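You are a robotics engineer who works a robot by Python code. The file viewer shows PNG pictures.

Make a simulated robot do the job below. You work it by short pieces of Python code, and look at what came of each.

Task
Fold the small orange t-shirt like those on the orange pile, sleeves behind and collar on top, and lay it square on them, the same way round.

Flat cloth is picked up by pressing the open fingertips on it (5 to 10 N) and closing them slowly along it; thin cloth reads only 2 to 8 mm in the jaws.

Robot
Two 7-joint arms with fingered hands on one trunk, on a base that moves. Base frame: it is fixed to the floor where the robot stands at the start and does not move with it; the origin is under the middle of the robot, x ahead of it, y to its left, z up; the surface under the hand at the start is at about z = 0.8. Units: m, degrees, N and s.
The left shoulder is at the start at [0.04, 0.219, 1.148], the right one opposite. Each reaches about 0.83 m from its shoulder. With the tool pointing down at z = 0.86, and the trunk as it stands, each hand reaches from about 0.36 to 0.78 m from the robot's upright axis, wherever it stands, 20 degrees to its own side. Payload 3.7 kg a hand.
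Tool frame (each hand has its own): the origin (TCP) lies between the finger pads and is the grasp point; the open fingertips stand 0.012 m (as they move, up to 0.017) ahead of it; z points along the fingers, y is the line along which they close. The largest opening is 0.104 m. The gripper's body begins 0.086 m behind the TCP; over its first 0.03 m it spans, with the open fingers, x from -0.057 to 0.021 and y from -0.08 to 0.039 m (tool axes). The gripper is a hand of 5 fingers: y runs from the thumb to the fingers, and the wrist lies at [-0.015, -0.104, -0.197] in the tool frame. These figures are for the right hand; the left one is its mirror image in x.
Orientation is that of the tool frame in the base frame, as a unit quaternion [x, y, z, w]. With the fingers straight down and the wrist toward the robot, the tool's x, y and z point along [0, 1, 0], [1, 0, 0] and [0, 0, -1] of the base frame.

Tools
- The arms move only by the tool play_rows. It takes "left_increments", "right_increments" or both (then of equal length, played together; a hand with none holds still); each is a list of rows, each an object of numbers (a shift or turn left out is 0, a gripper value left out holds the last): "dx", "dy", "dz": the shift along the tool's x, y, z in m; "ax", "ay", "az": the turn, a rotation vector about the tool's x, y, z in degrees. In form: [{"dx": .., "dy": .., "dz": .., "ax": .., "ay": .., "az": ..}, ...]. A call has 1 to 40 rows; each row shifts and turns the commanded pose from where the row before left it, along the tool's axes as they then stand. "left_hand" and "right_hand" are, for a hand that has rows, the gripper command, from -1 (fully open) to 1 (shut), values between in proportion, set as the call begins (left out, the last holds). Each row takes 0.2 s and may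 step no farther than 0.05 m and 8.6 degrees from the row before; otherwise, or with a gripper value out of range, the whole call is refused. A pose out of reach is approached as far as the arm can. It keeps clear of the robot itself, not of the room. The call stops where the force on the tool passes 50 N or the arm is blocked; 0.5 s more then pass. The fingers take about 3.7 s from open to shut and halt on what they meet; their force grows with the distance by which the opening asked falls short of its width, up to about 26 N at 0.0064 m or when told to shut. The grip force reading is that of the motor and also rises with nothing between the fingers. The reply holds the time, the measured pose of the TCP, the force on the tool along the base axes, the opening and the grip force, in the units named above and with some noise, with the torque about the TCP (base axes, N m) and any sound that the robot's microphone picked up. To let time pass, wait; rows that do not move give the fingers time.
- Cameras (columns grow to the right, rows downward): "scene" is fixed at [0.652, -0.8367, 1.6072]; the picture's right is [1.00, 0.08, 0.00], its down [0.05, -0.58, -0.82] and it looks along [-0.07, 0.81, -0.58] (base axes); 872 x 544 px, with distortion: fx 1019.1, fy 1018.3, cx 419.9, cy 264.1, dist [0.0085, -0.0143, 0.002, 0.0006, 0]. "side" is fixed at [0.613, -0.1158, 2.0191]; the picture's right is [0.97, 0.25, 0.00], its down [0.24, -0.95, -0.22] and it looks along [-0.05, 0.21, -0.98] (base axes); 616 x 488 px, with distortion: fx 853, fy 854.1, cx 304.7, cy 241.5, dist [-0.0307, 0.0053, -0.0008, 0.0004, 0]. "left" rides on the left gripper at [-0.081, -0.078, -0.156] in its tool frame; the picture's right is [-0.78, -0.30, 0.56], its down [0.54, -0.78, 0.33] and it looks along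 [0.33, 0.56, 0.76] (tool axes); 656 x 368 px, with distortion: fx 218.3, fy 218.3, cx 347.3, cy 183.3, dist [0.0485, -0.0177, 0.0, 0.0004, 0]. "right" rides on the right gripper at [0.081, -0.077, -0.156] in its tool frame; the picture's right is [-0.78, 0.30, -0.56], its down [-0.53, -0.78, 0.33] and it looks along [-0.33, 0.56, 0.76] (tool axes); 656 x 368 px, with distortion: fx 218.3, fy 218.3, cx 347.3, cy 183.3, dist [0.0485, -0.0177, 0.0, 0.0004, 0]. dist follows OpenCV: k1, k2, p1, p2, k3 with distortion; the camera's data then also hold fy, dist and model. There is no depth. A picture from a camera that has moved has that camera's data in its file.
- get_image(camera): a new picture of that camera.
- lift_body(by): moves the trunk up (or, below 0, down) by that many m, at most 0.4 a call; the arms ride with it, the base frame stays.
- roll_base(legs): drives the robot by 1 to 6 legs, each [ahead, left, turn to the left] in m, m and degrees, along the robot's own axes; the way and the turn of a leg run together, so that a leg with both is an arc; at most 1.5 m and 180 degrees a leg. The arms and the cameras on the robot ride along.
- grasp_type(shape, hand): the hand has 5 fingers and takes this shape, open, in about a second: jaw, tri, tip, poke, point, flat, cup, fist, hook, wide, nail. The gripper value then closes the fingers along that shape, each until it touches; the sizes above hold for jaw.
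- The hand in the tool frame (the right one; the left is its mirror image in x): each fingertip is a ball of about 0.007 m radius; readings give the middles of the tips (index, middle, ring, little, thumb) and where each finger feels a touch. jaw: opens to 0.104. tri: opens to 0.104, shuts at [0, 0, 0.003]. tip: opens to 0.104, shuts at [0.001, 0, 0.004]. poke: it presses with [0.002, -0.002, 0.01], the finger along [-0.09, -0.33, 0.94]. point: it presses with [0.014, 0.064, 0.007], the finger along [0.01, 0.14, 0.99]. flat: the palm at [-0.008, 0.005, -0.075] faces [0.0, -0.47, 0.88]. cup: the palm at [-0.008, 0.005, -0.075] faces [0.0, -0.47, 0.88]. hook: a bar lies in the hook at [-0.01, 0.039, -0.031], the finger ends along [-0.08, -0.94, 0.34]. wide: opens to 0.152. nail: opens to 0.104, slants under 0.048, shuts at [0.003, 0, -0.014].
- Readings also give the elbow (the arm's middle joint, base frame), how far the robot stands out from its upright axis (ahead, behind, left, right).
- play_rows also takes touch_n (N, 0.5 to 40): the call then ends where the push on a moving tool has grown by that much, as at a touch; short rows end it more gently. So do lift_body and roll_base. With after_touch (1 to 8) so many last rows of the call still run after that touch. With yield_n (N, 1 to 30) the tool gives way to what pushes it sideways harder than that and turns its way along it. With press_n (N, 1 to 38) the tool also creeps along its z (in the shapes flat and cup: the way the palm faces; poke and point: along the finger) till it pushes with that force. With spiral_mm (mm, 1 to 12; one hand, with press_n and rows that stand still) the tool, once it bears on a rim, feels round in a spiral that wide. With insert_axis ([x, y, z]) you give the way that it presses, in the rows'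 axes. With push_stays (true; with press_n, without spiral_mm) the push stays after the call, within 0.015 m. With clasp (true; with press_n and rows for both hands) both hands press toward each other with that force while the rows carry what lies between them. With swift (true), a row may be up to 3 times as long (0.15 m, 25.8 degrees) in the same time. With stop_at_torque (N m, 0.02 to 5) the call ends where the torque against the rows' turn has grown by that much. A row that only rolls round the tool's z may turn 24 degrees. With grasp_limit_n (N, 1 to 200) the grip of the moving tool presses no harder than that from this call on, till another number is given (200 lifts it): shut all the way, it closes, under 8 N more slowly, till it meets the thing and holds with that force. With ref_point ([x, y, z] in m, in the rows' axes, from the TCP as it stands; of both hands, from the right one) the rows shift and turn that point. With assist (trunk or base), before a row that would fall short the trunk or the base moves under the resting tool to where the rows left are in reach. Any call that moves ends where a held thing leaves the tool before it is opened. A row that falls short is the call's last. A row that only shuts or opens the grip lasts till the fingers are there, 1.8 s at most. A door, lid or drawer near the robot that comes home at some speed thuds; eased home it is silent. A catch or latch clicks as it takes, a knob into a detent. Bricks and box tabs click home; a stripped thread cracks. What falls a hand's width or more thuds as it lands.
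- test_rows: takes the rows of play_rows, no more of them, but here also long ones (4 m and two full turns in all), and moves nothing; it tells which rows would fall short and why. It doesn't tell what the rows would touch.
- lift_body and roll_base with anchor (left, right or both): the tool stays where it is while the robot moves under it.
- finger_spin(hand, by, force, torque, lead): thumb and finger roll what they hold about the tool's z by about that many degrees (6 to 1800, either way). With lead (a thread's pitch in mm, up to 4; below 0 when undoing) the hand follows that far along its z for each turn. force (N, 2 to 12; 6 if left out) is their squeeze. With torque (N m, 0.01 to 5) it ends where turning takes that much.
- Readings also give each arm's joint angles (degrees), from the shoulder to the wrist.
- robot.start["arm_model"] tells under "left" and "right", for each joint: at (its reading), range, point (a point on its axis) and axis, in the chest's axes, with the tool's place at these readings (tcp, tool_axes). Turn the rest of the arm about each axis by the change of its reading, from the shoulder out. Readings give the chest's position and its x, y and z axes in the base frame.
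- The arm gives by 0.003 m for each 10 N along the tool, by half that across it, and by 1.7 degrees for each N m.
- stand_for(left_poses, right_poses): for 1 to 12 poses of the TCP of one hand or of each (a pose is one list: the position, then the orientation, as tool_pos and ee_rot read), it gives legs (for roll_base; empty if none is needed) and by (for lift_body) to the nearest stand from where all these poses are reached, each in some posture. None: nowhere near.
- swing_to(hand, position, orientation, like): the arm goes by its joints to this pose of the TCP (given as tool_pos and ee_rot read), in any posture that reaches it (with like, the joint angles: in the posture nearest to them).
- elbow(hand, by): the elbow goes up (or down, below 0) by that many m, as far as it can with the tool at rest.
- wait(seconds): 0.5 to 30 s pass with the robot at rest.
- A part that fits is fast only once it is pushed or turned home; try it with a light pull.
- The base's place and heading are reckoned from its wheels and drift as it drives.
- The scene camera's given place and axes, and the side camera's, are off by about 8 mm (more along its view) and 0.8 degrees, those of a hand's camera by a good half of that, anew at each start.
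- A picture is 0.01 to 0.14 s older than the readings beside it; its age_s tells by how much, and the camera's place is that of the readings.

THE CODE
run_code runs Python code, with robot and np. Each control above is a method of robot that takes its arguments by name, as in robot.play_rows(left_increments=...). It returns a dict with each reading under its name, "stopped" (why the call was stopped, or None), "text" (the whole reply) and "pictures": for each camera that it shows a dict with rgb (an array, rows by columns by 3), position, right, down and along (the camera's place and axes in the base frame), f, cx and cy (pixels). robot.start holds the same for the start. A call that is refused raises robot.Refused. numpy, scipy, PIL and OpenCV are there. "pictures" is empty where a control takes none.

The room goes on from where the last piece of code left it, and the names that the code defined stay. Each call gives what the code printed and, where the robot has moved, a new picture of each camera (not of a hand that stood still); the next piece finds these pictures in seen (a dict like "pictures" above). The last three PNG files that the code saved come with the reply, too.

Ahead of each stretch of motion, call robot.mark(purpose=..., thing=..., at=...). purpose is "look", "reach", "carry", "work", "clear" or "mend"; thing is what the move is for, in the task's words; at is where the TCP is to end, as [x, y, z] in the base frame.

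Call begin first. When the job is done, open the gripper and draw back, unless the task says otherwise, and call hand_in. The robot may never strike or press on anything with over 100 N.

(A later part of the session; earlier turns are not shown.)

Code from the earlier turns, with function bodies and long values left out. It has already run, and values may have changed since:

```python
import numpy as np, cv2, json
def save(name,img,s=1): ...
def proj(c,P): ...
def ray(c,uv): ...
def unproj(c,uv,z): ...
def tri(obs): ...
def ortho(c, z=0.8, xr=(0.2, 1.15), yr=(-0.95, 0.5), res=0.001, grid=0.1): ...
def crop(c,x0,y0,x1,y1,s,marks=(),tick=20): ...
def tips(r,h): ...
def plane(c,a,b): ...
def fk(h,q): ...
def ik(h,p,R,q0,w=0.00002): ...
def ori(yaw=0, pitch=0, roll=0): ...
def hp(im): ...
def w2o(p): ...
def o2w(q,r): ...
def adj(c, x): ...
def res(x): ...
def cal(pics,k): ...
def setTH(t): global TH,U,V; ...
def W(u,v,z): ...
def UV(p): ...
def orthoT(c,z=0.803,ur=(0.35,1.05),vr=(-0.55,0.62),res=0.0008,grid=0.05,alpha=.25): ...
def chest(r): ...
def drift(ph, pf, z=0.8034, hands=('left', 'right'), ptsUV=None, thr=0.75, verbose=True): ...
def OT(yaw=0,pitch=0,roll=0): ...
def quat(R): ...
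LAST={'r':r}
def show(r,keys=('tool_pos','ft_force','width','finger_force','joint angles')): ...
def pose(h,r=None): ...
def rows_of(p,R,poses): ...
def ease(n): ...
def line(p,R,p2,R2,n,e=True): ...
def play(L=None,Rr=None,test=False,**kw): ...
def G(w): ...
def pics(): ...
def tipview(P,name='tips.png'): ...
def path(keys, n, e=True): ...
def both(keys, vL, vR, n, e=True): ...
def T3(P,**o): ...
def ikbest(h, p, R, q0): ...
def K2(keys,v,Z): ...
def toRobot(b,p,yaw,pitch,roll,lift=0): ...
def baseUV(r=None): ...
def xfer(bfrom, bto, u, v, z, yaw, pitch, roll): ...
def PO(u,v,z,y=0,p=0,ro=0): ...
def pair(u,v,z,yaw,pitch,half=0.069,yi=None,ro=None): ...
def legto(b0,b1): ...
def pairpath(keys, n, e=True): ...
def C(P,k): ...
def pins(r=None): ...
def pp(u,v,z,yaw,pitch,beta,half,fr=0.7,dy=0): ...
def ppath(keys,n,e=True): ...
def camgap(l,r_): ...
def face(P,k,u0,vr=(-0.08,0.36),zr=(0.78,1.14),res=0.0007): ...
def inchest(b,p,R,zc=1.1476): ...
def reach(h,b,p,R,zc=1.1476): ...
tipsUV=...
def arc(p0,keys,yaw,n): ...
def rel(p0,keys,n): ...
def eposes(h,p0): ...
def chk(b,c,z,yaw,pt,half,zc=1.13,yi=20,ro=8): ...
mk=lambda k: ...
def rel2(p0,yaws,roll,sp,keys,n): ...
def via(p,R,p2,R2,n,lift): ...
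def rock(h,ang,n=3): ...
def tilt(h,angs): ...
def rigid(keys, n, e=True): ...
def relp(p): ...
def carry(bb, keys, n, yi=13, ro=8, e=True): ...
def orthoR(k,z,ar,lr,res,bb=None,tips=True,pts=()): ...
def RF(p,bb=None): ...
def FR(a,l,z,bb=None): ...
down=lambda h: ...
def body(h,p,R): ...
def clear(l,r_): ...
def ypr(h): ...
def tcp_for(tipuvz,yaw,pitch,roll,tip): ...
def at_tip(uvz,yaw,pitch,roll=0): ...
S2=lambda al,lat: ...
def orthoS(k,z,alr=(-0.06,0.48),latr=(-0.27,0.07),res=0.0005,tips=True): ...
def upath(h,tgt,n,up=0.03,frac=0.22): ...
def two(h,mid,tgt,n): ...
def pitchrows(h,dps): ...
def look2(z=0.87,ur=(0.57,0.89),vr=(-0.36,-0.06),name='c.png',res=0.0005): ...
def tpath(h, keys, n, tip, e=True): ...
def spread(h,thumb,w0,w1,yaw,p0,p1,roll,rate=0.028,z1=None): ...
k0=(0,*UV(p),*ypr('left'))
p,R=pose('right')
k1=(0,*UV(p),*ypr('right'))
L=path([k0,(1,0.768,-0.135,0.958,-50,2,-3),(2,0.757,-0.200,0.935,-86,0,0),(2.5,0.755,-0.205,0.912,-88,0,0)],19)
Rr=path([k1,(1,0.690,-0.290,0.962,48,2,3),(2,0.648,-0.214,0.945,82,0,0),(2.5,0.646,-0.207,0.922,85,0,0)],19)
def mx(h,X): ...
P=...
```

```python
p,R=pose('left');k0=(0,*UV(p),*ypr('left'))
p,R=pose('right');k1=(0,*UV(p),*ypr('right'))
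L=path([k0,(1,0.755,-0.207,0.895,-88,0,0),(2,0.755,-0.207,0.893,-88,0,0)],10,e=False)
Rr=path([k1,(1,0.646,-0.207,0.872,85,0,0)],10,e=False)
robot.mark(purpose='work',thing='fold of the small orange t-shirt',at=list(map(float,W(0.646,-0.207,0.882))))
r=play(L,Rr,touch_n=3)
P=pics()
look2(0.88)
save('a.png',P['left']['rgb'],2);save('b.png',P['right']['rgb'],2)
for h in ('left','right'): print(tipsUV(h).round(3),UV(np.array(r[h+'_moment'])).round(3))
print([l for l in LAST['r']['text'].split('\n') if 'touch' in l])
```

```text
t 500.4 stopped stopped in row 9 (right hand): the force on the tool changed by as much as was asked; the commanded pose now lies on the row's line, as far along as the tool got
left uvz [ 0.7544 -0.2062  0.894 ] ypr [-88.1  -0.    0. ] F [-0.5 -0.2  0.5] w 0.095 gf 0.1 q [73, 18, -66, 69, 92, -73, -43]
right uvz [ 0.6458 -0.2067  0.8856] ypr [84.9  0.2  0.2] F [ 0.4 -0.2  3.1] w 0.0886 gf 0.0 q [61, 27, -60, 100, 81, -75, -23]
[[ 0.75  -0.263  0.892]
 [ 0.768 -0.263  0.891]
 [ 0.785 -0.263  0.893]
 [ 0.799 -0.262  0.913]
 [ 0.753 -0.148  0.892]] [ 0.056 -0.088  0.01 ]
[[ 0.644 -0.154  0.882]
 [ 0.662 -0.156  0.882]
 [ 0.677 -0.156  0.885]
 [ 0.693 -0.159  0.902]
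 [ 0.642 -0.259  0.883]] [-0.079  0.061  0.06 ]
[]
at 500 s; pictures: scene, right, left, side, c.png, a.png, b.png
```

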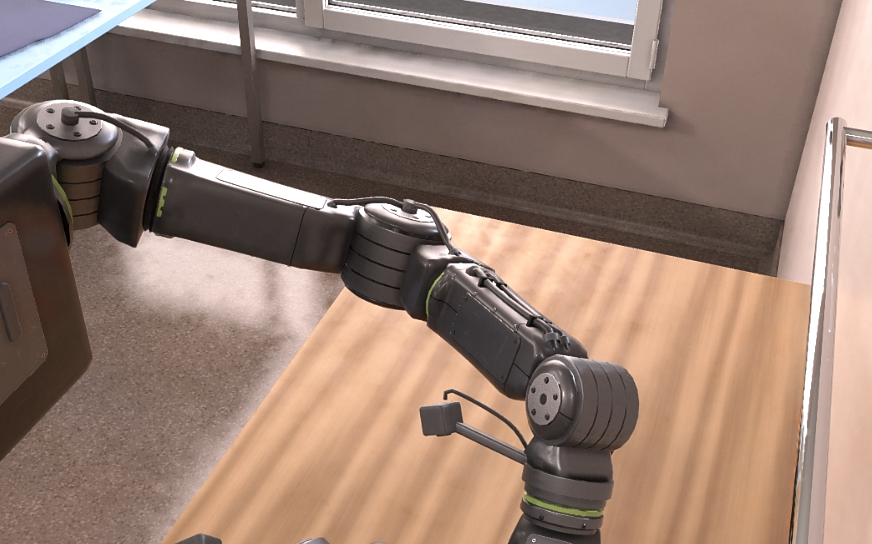

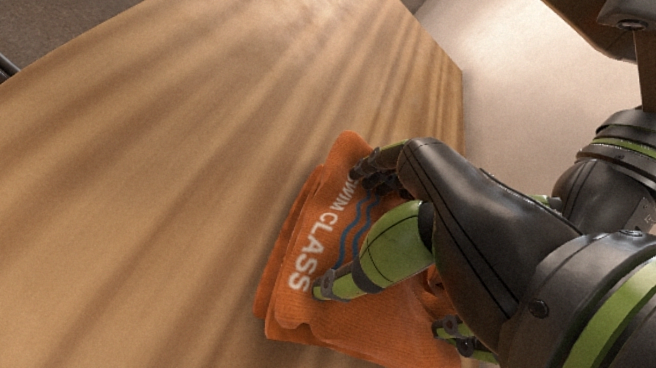

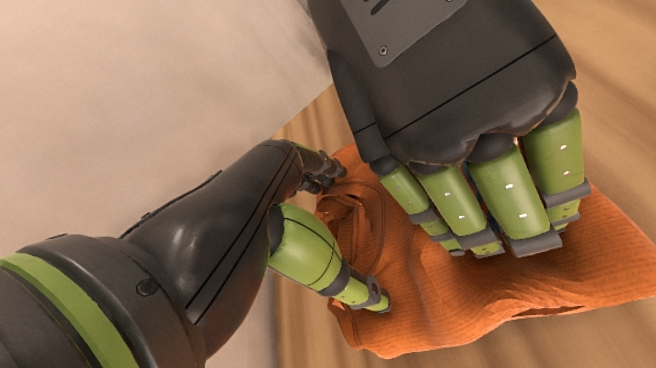

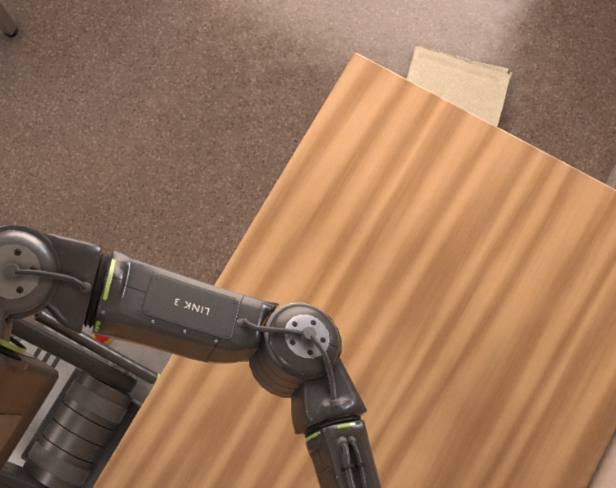

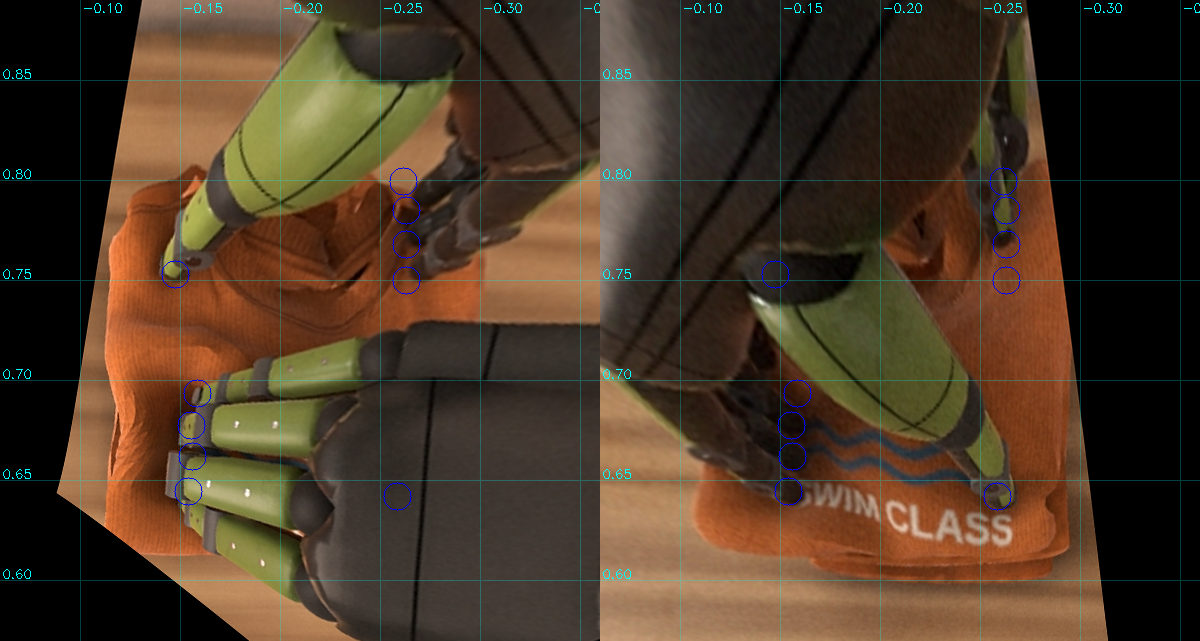

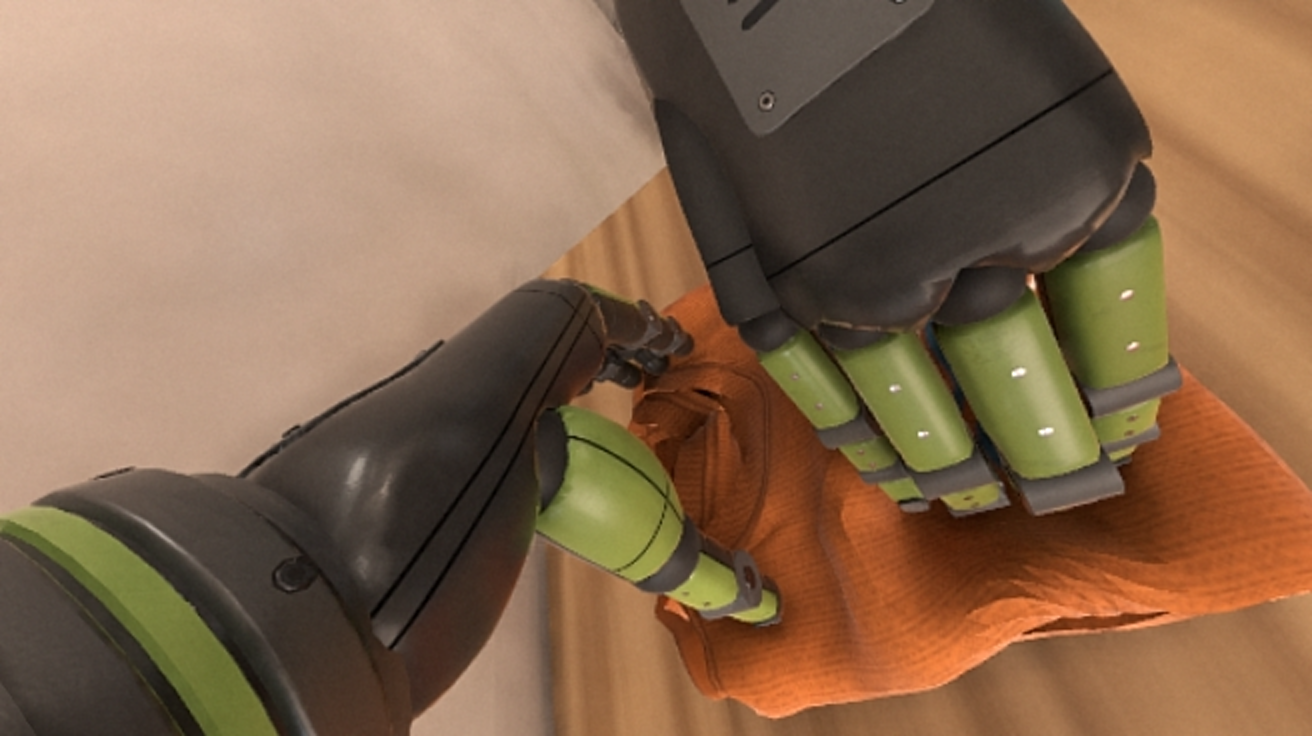

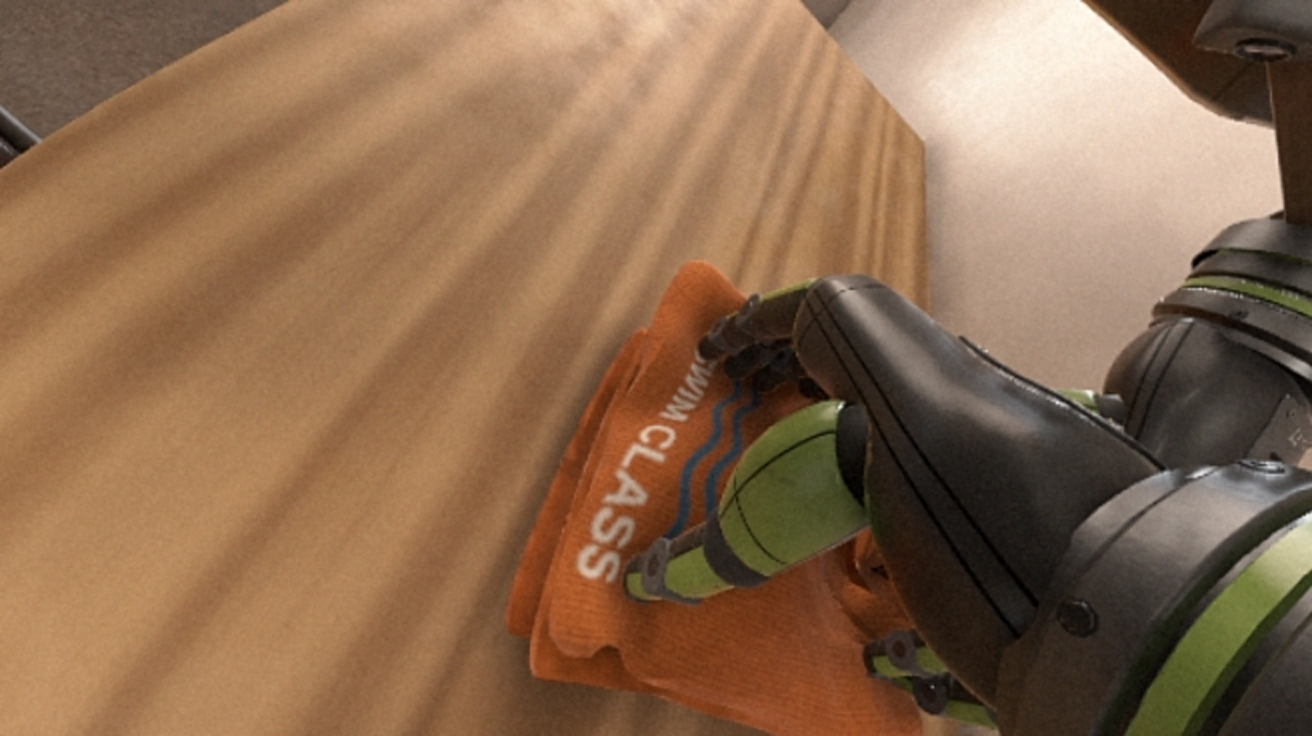

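```python
p,R=pose('left');u0,v0,z0=UV(p)
k0=(0,u0,v0,z0,*ypr('left'))
L=[(W(u0,v0,z0-0.004),R),(W(u0,v0,z0-0.007),R)]+[(W(u0,v0,z0-0.007),R)]*3+[(W(u0+0.022*s,v0-0.004*s,z0-0.007),R) for s in ease(8)]
t=play(L,None,test=True)
if 'every row is in reach' in t['text']:
    robot.mark(purpose='work',thing='shoulders of the small orange t-shirt',at=list(map(float,L[-1][0])))
    r=play(L,None,press_n=2)
    P=pics()
    look2(0.88)
    save('a.png',P['left']['rgb'],2);save('b.png',P['right']['rgb'],2)
    for h in ('left','right'): print(tipsUV(h).round(3),UV(np.array(r[h+'_moment'])).round(3))
```

```text
every row is in reach
left fingertips at the last pose, as now bent (base frame): [[0.673, -0.464, 0.884], [0.689, -0.469, 0.883], [0.706, -0.473, 0.886], [0.721, -0.476, 0.906], [0.706, -0.354, 0.885]]
t 505.6 stopped None
left uvz [ 0.7769 -0.2112  0.8815] ypr [-88.1  -0.    0. ] F [-0.3  0.1  1. ] w 0.0952 gf 0.2 q [73, 14, -65, 59, 93, -73, -49]
right uvz [ 0.6459 -0.2065  0.8857] ypr [85.   0.2  0. ] F [1.1 0.9 2.9] w 0.0841 gf 0.0 q [61, 27, -60, 100, 81, -75, -23]
[[ 0.774 -0.269  0.88 ]
 [ 0.79  -0.268  0.878]
 [ 0.807 -0.268  0.88 ]
 [ 0.822 -0.267  0.901]
 [ 0.775 -0.152  0.879]] [-0.015  0.017  0.   ]
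[[ 0.644 -0.16   0.882]
 [ 0.662 -0.159  0.882]
 [ 0.676 -0.167  0.885]
 [ 0.692 -0.166  0.899]
 [ 0.642 -0.256  0.882]] [-0.075  0.083  0.08 ]
at 506 s; pictures: scene, right, left, side, c.png, a.png, b.png
```

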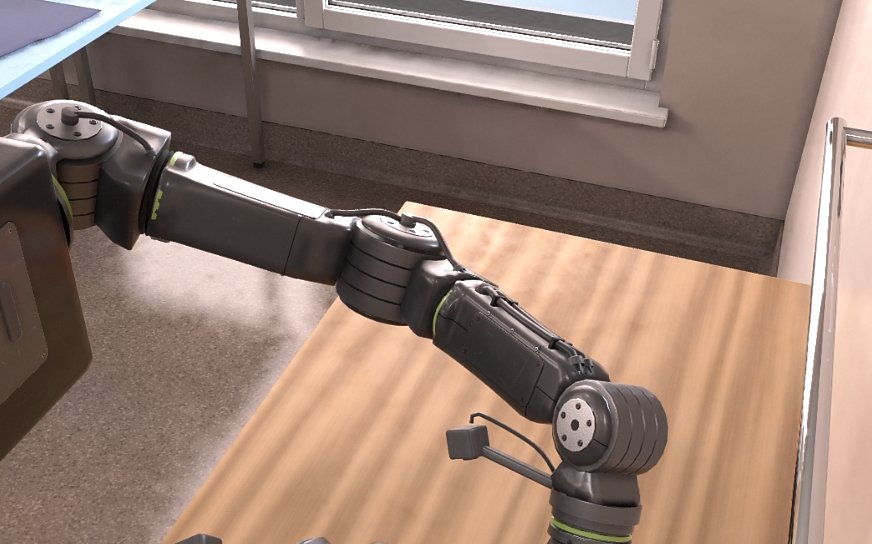

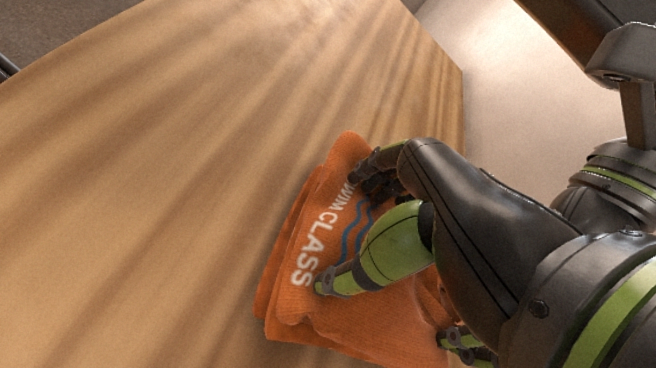

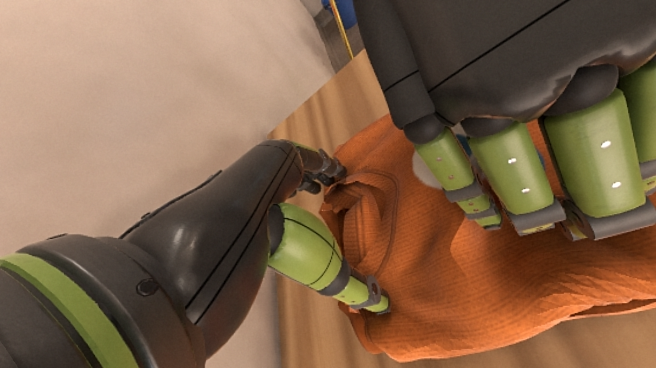

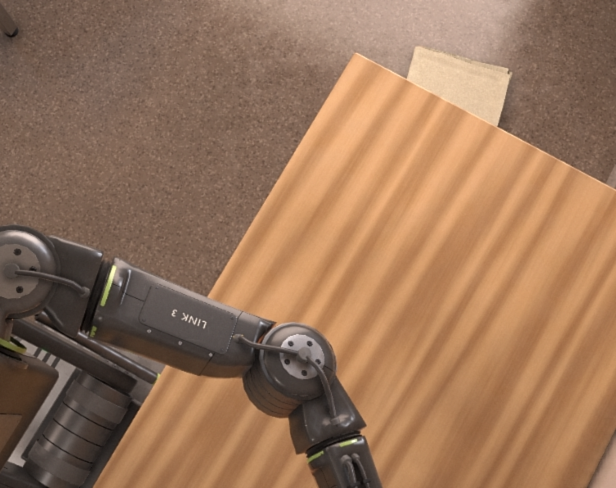

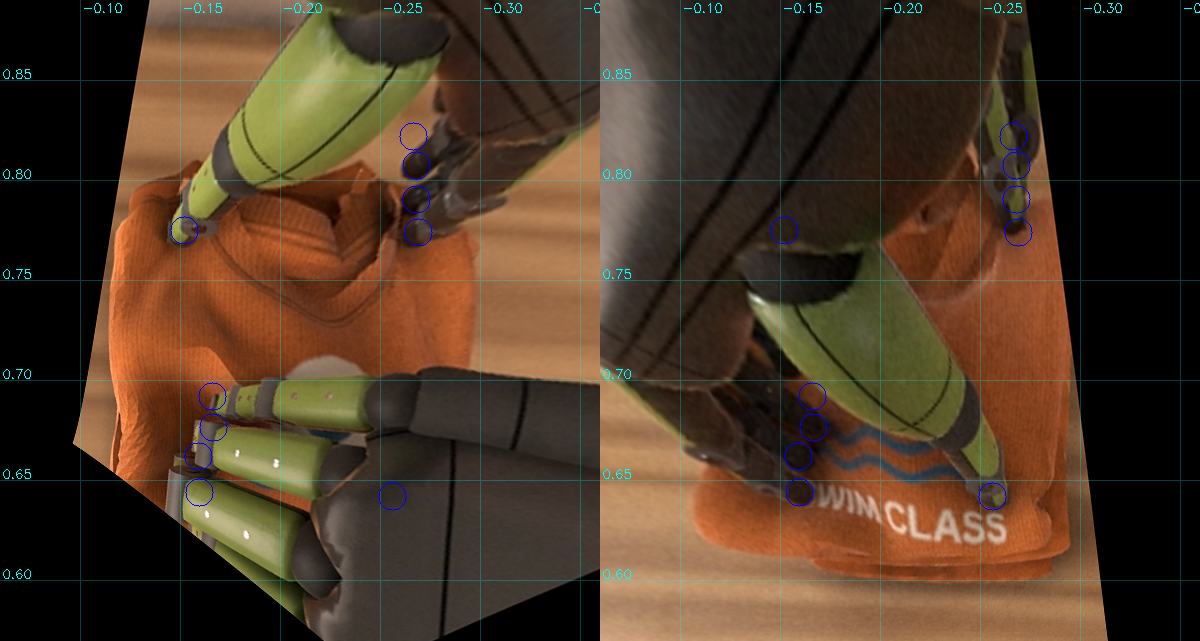

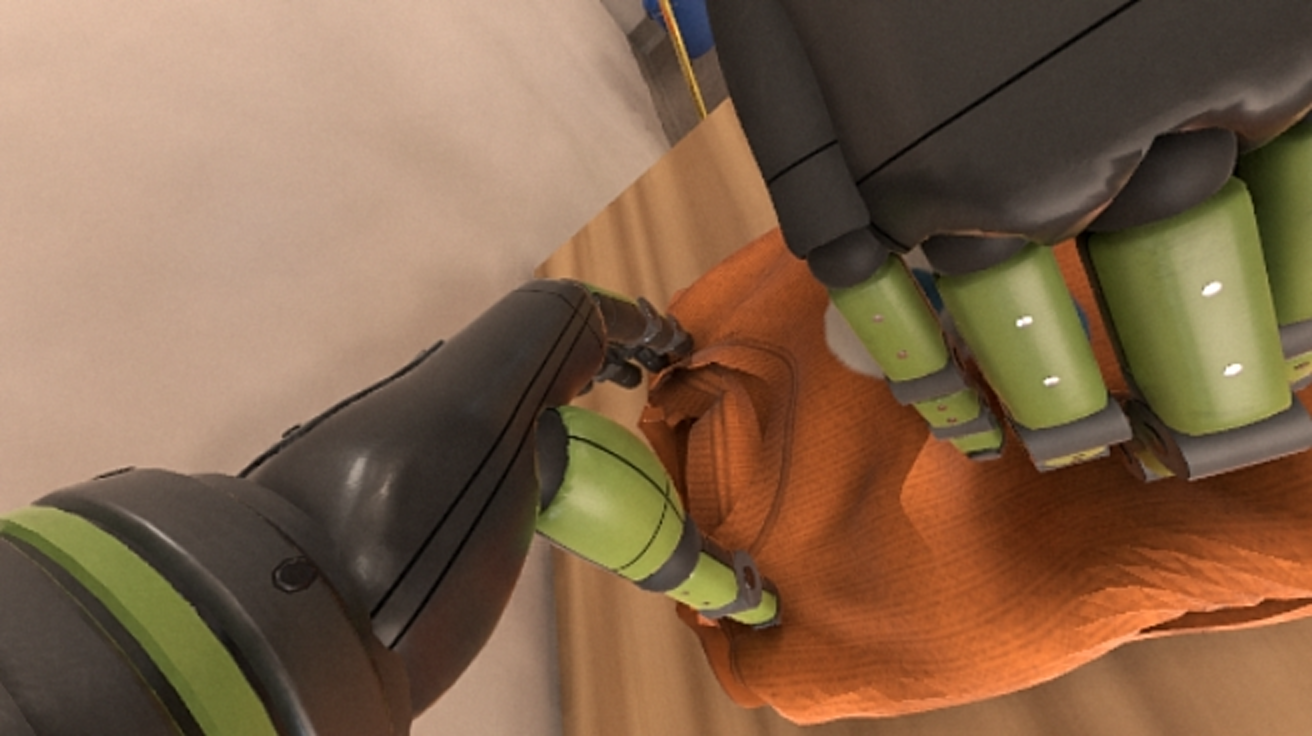

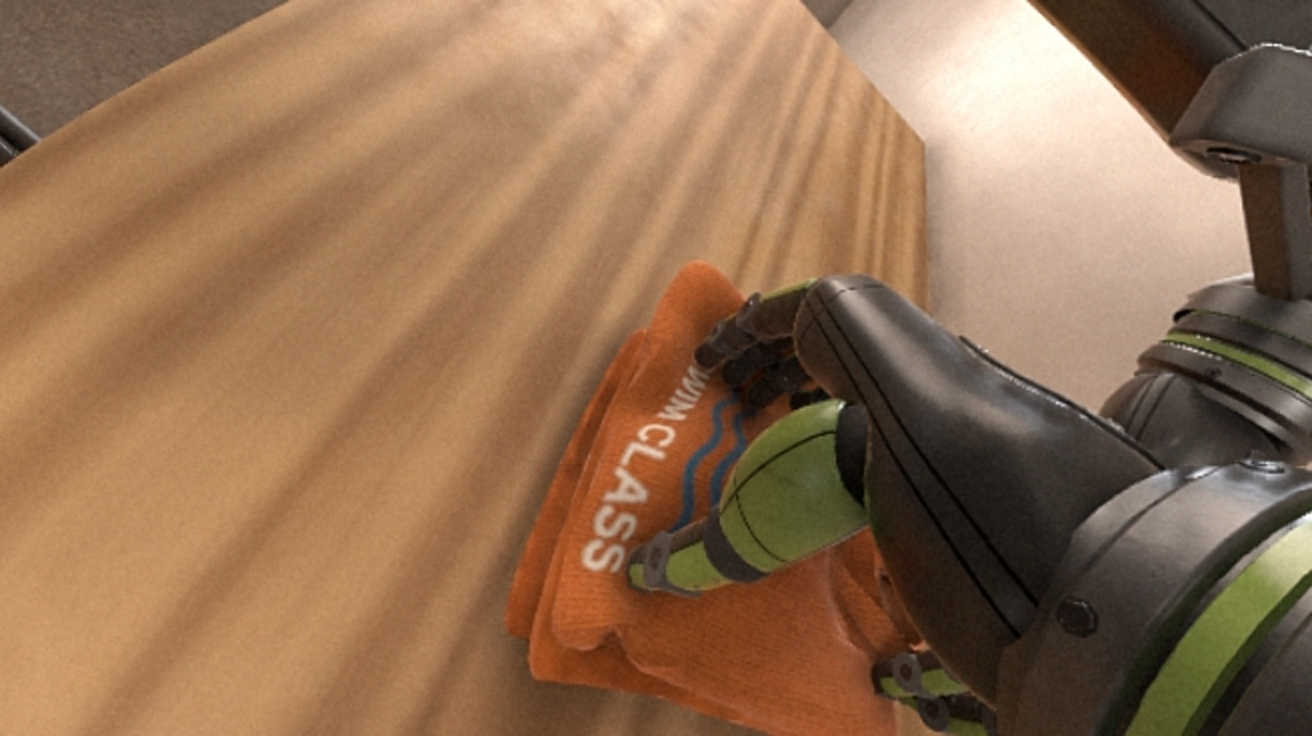

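```python
p,R=pose('left');a0=UV(p);p2,R2=pose('right');b0=UV(p2)
S=[0,0,0]+list(ease(6))
L=[(W(*(a0+s*np.array([0.013,-0.005,0]))),R) for s in S]
Rr=[(W(*(b0+s*np.array([0.009,-0.009,0]))),R2) for s in S]
t=play(L,Rr,test=True)
if 'every row is in reach' in t['text']:
    robot.mark(purpose='work',thing='small orange t-shirt square on the pile',at=list(map(float,Rr[-1][0])))
    r=play(L,Rr,press_n=4)
    P=pics()
    look2(0.88)
    save('a.png',P['left']['rgb'],2);save('b.png',P['right']['rgb'],2)
    for h in ('left','right'): print(tipsUV(h).round(3),UV(np.array(r[h+'_moment'])).round(3))
```

```text
every row is in reach
left fingertips at the last pose, as now bent (base frame): [[0.688, -0.463, 0.875], [0.7, -0.478, 0.877], [0.717, -0.482, 0.88], [0.732, -0.484, 0.9], [0.717, -0.362, 0.879]]
right fingertips at the last pose, as now bent (base frame): [[0.585, -0.337, 0.881], [0.601, -0.342, 0.881], [0.614, -0.353, 0.884], [0.63, -0.357, 0.898], [0.556, -0.43, 0.882]]
t 509.4 stopped None
left uvz [ 0.7894 -0.2161  0.8777] ypr [-88.1  -0.1  -0. ] F [ 0.  -0.1  1.9] w 0.0919 gf 0.0 q [74, 11, -65, 53, 93, -73, -52]
right uvz [ 0.6541 -0.2147  0.8849] ypr [85.   0.3  0.3] F [-1.   1.5  3.5] w 0.0842 gf 1.0 q [61, 27, -59, 99, 82, -75, -25]
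[[ 0.786 -0.273  0.873]
 [ 0.803 -0.273  0.874]
 [ 0.82  -0.273  0.877]
 [ 0.834 -0.272  0.897]
 [ 0.787 -0.161  0.876]] [ 0.075 -0.01   0.   ]
[[ 0.653 -0.166  0.881]
 [ 0.669 -0.168  0.883]
 [ 0.684 -0.175  0.884]
 [ 0.7   -0.175  0.898]
 [ 0.649 -0.264  0.88 ]] [-0.077  0.051  0.04 ]
at 509 s; pictures: scene, right, left, side, c.png, a.png, b.png
```

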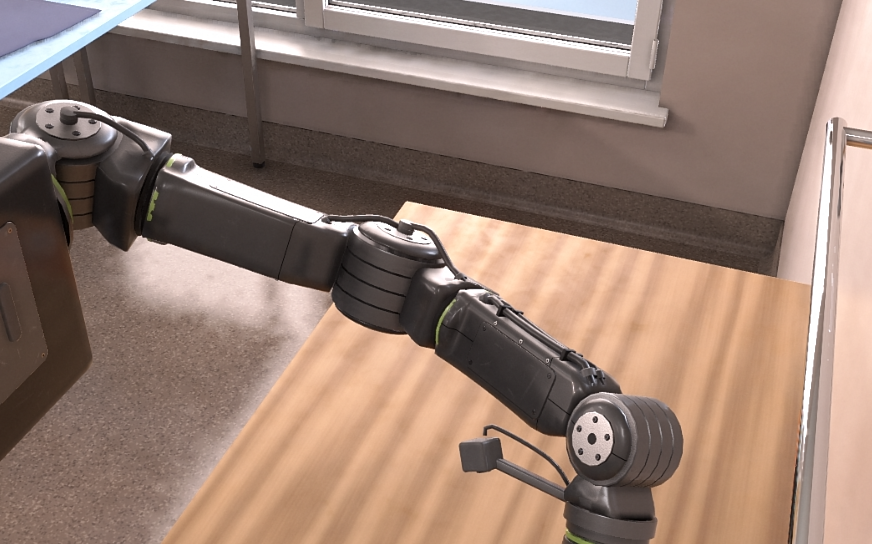

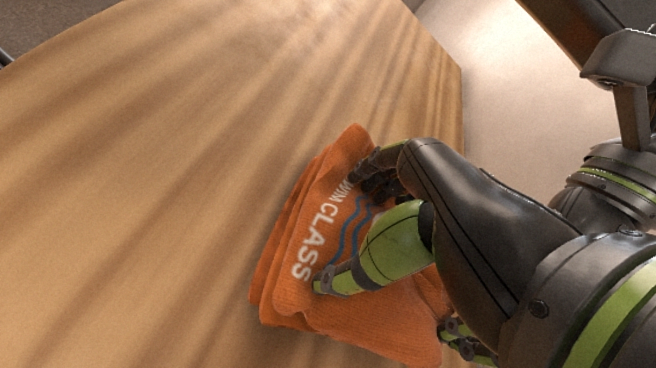

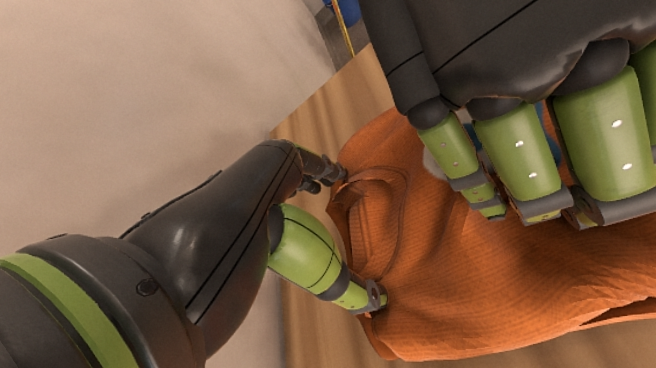

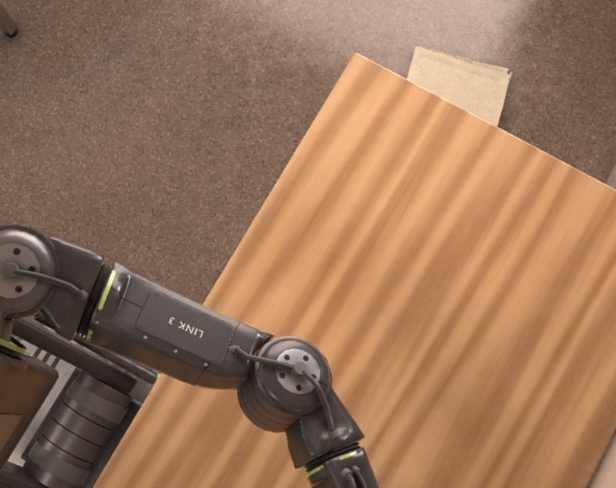

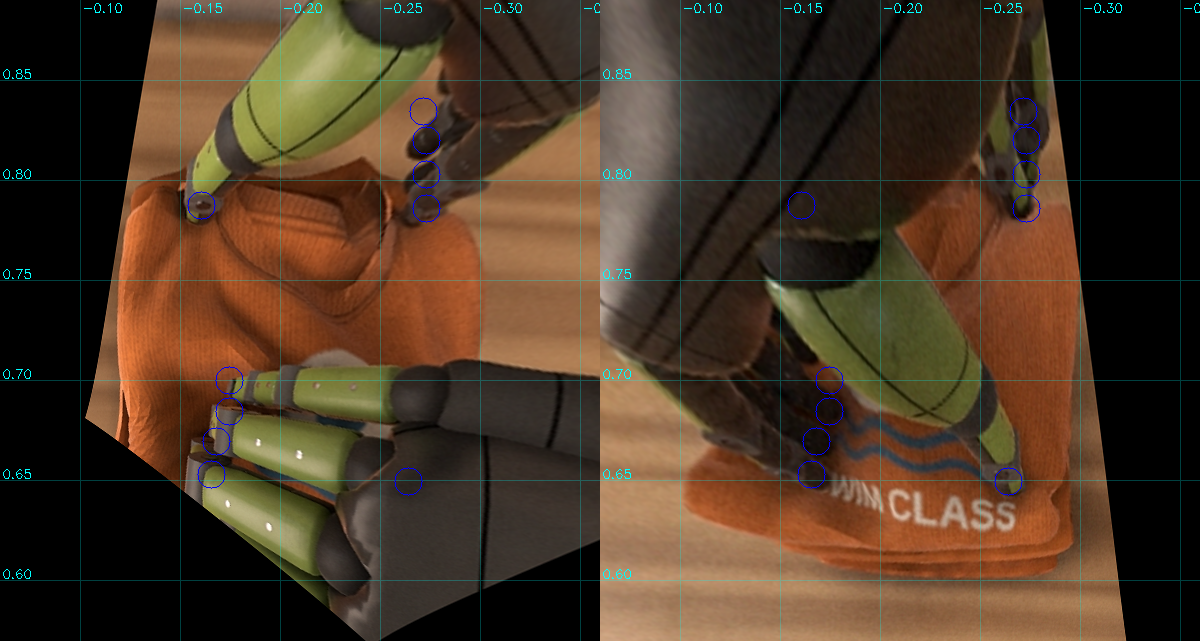

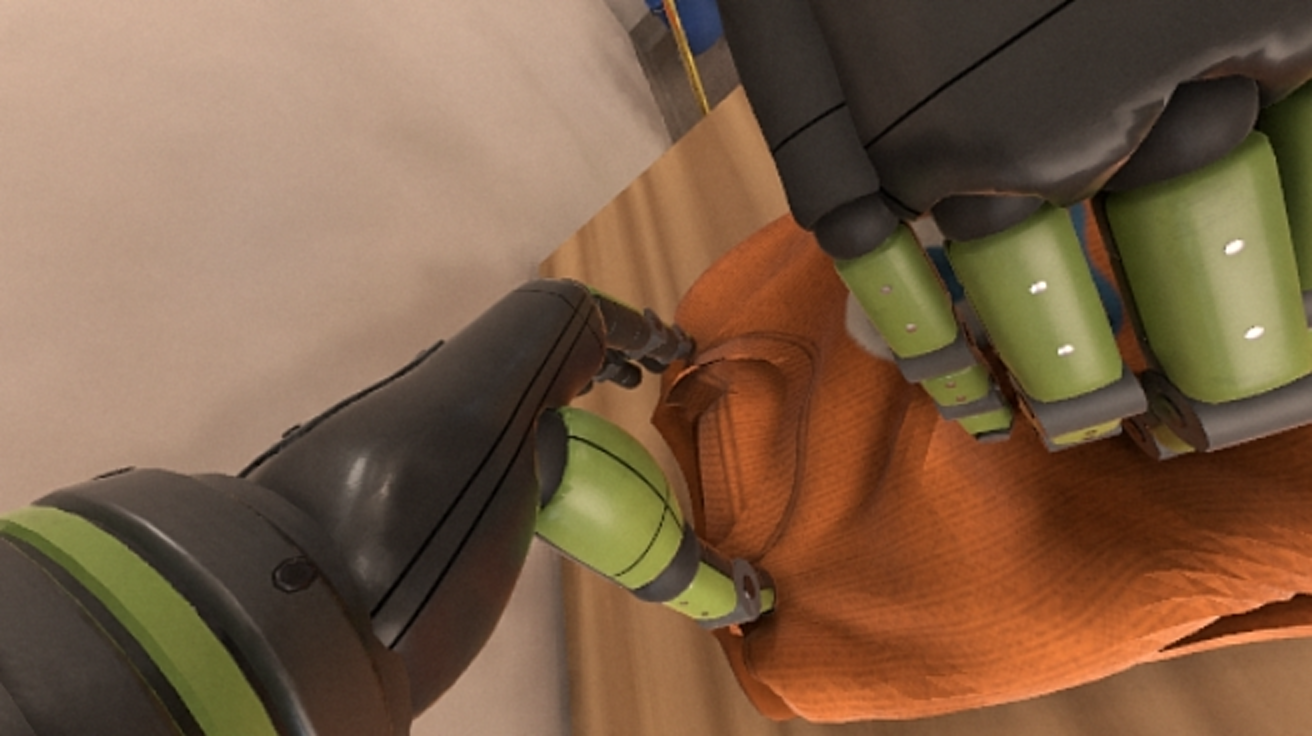

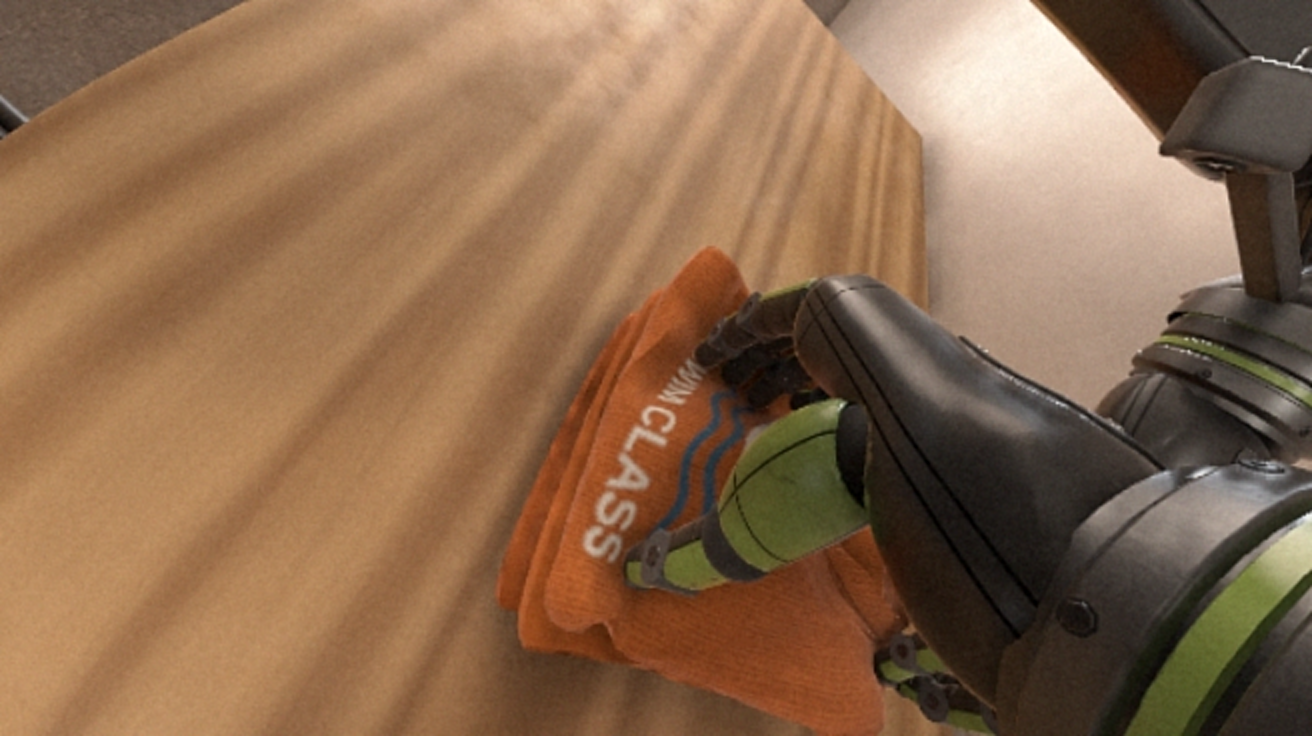

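```python
p,R=pose('left');k0=(0,*UV(p),*ypr('left'))
p,R=pose('right');k1=(0,*UV(p),*ypr('right'))
L=path([k0,(0.7,0.789,-0.216,0.915,-88,0,0),(1.5,0.775,-0.165,0.965,-68,1,-1),(3,0.70,-0.075,1.0,-18,4,-4)],20)
Rr=path([k1,(0.7,0.654,-0.215,0.922,85,0,0),(1.5,0.655,-0.275,0.970,65,1,1),(3,0.69,-0.35,1.0,18,4,4)],20)
print(mx('left',L),mx('right',Rr),min(camgap(l,r_) for l,r_ in zip(L,Rr)),[round(clear(l,r_),3) for l,r_ in zip(L,Rr)])
t=play(L,Rr,test=True)
if 'every row is in reach' in t['text'] and mx('left',L)[1]<8.5 and mx('right',Rr)[1]<8.5 and min(clear(l,r_) for l,r_ in zip(L,Rr))>0.025:
    robot.mark(purpose='clear',thing='small orange t-shirt',at=list(map(float,L[-1][0])))
    r=play(L,Rr,left_hand=-1,right_hand=-1)
    P=pics()
    look2(0.875)
    save('a.png',P['left']['rgb'],2);save('b.png',P['right']['rgb'],2)
```

```text
(20, np.float64(6.089175632825876), np.float64(0.02003813505374646)) (20, np.float64(6.101094354571089), np.float64(0.021561068972855087)) 0.19850906683502595 [np.float64(0.053), np.float64(0.053), np.float64(0.053), np.float64(0.053), np.float64(0.053), np.float64(0.054), np.float64(0.056), np.float64(0.053), np.float64(0.052), np.float64(0.064), np.float64(0.08), np.float64(0.101), np.float64(0.115), np.float64(0.127), np.float64(0.142), np.float64(0.158), np.float64(0.163), np.float64(0.157), np.float64(0.152), np.float64(0.148)]
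every row is in reach
left fingertips at the last pose, as now bent (base frame): [[0.692, -0.291, 0.998], [0.71, -0.282, 0.999], [0.719, -0.268, 1.0], [0.726, -0.253, 1.019], [0.609, -0.229, 0.993]]
right fingertips at the last pose, as now bent (base frame): [[0.619, -0.514, 1.0], [0.619, -0.531, 1.0], [0.615, -0.547, 1.0], [0.616, -0.564, 1.013], [0.522, -0.523, 0.992]]
t 517.0 stopped None
left uvz [ 0.7015 -0.0741  0.9989] ypr [-18.4   4.   -4. ] F [0.  0.  0.3] w 0.0979 gf 0.2 q [78, 48, -63, 118, 63, -80, 49]
right uvz [ 0.6902 -0.3511  0.9996] ypr [17.7  4.   3.5] F [0.4 0.1 0.6] w 0.0962 gf 0.1 q [67, 46, -49, 119, 60, -87, 43]
at 517 s; pictures: scene, right, left, side, c.png, a.png, b.png
```

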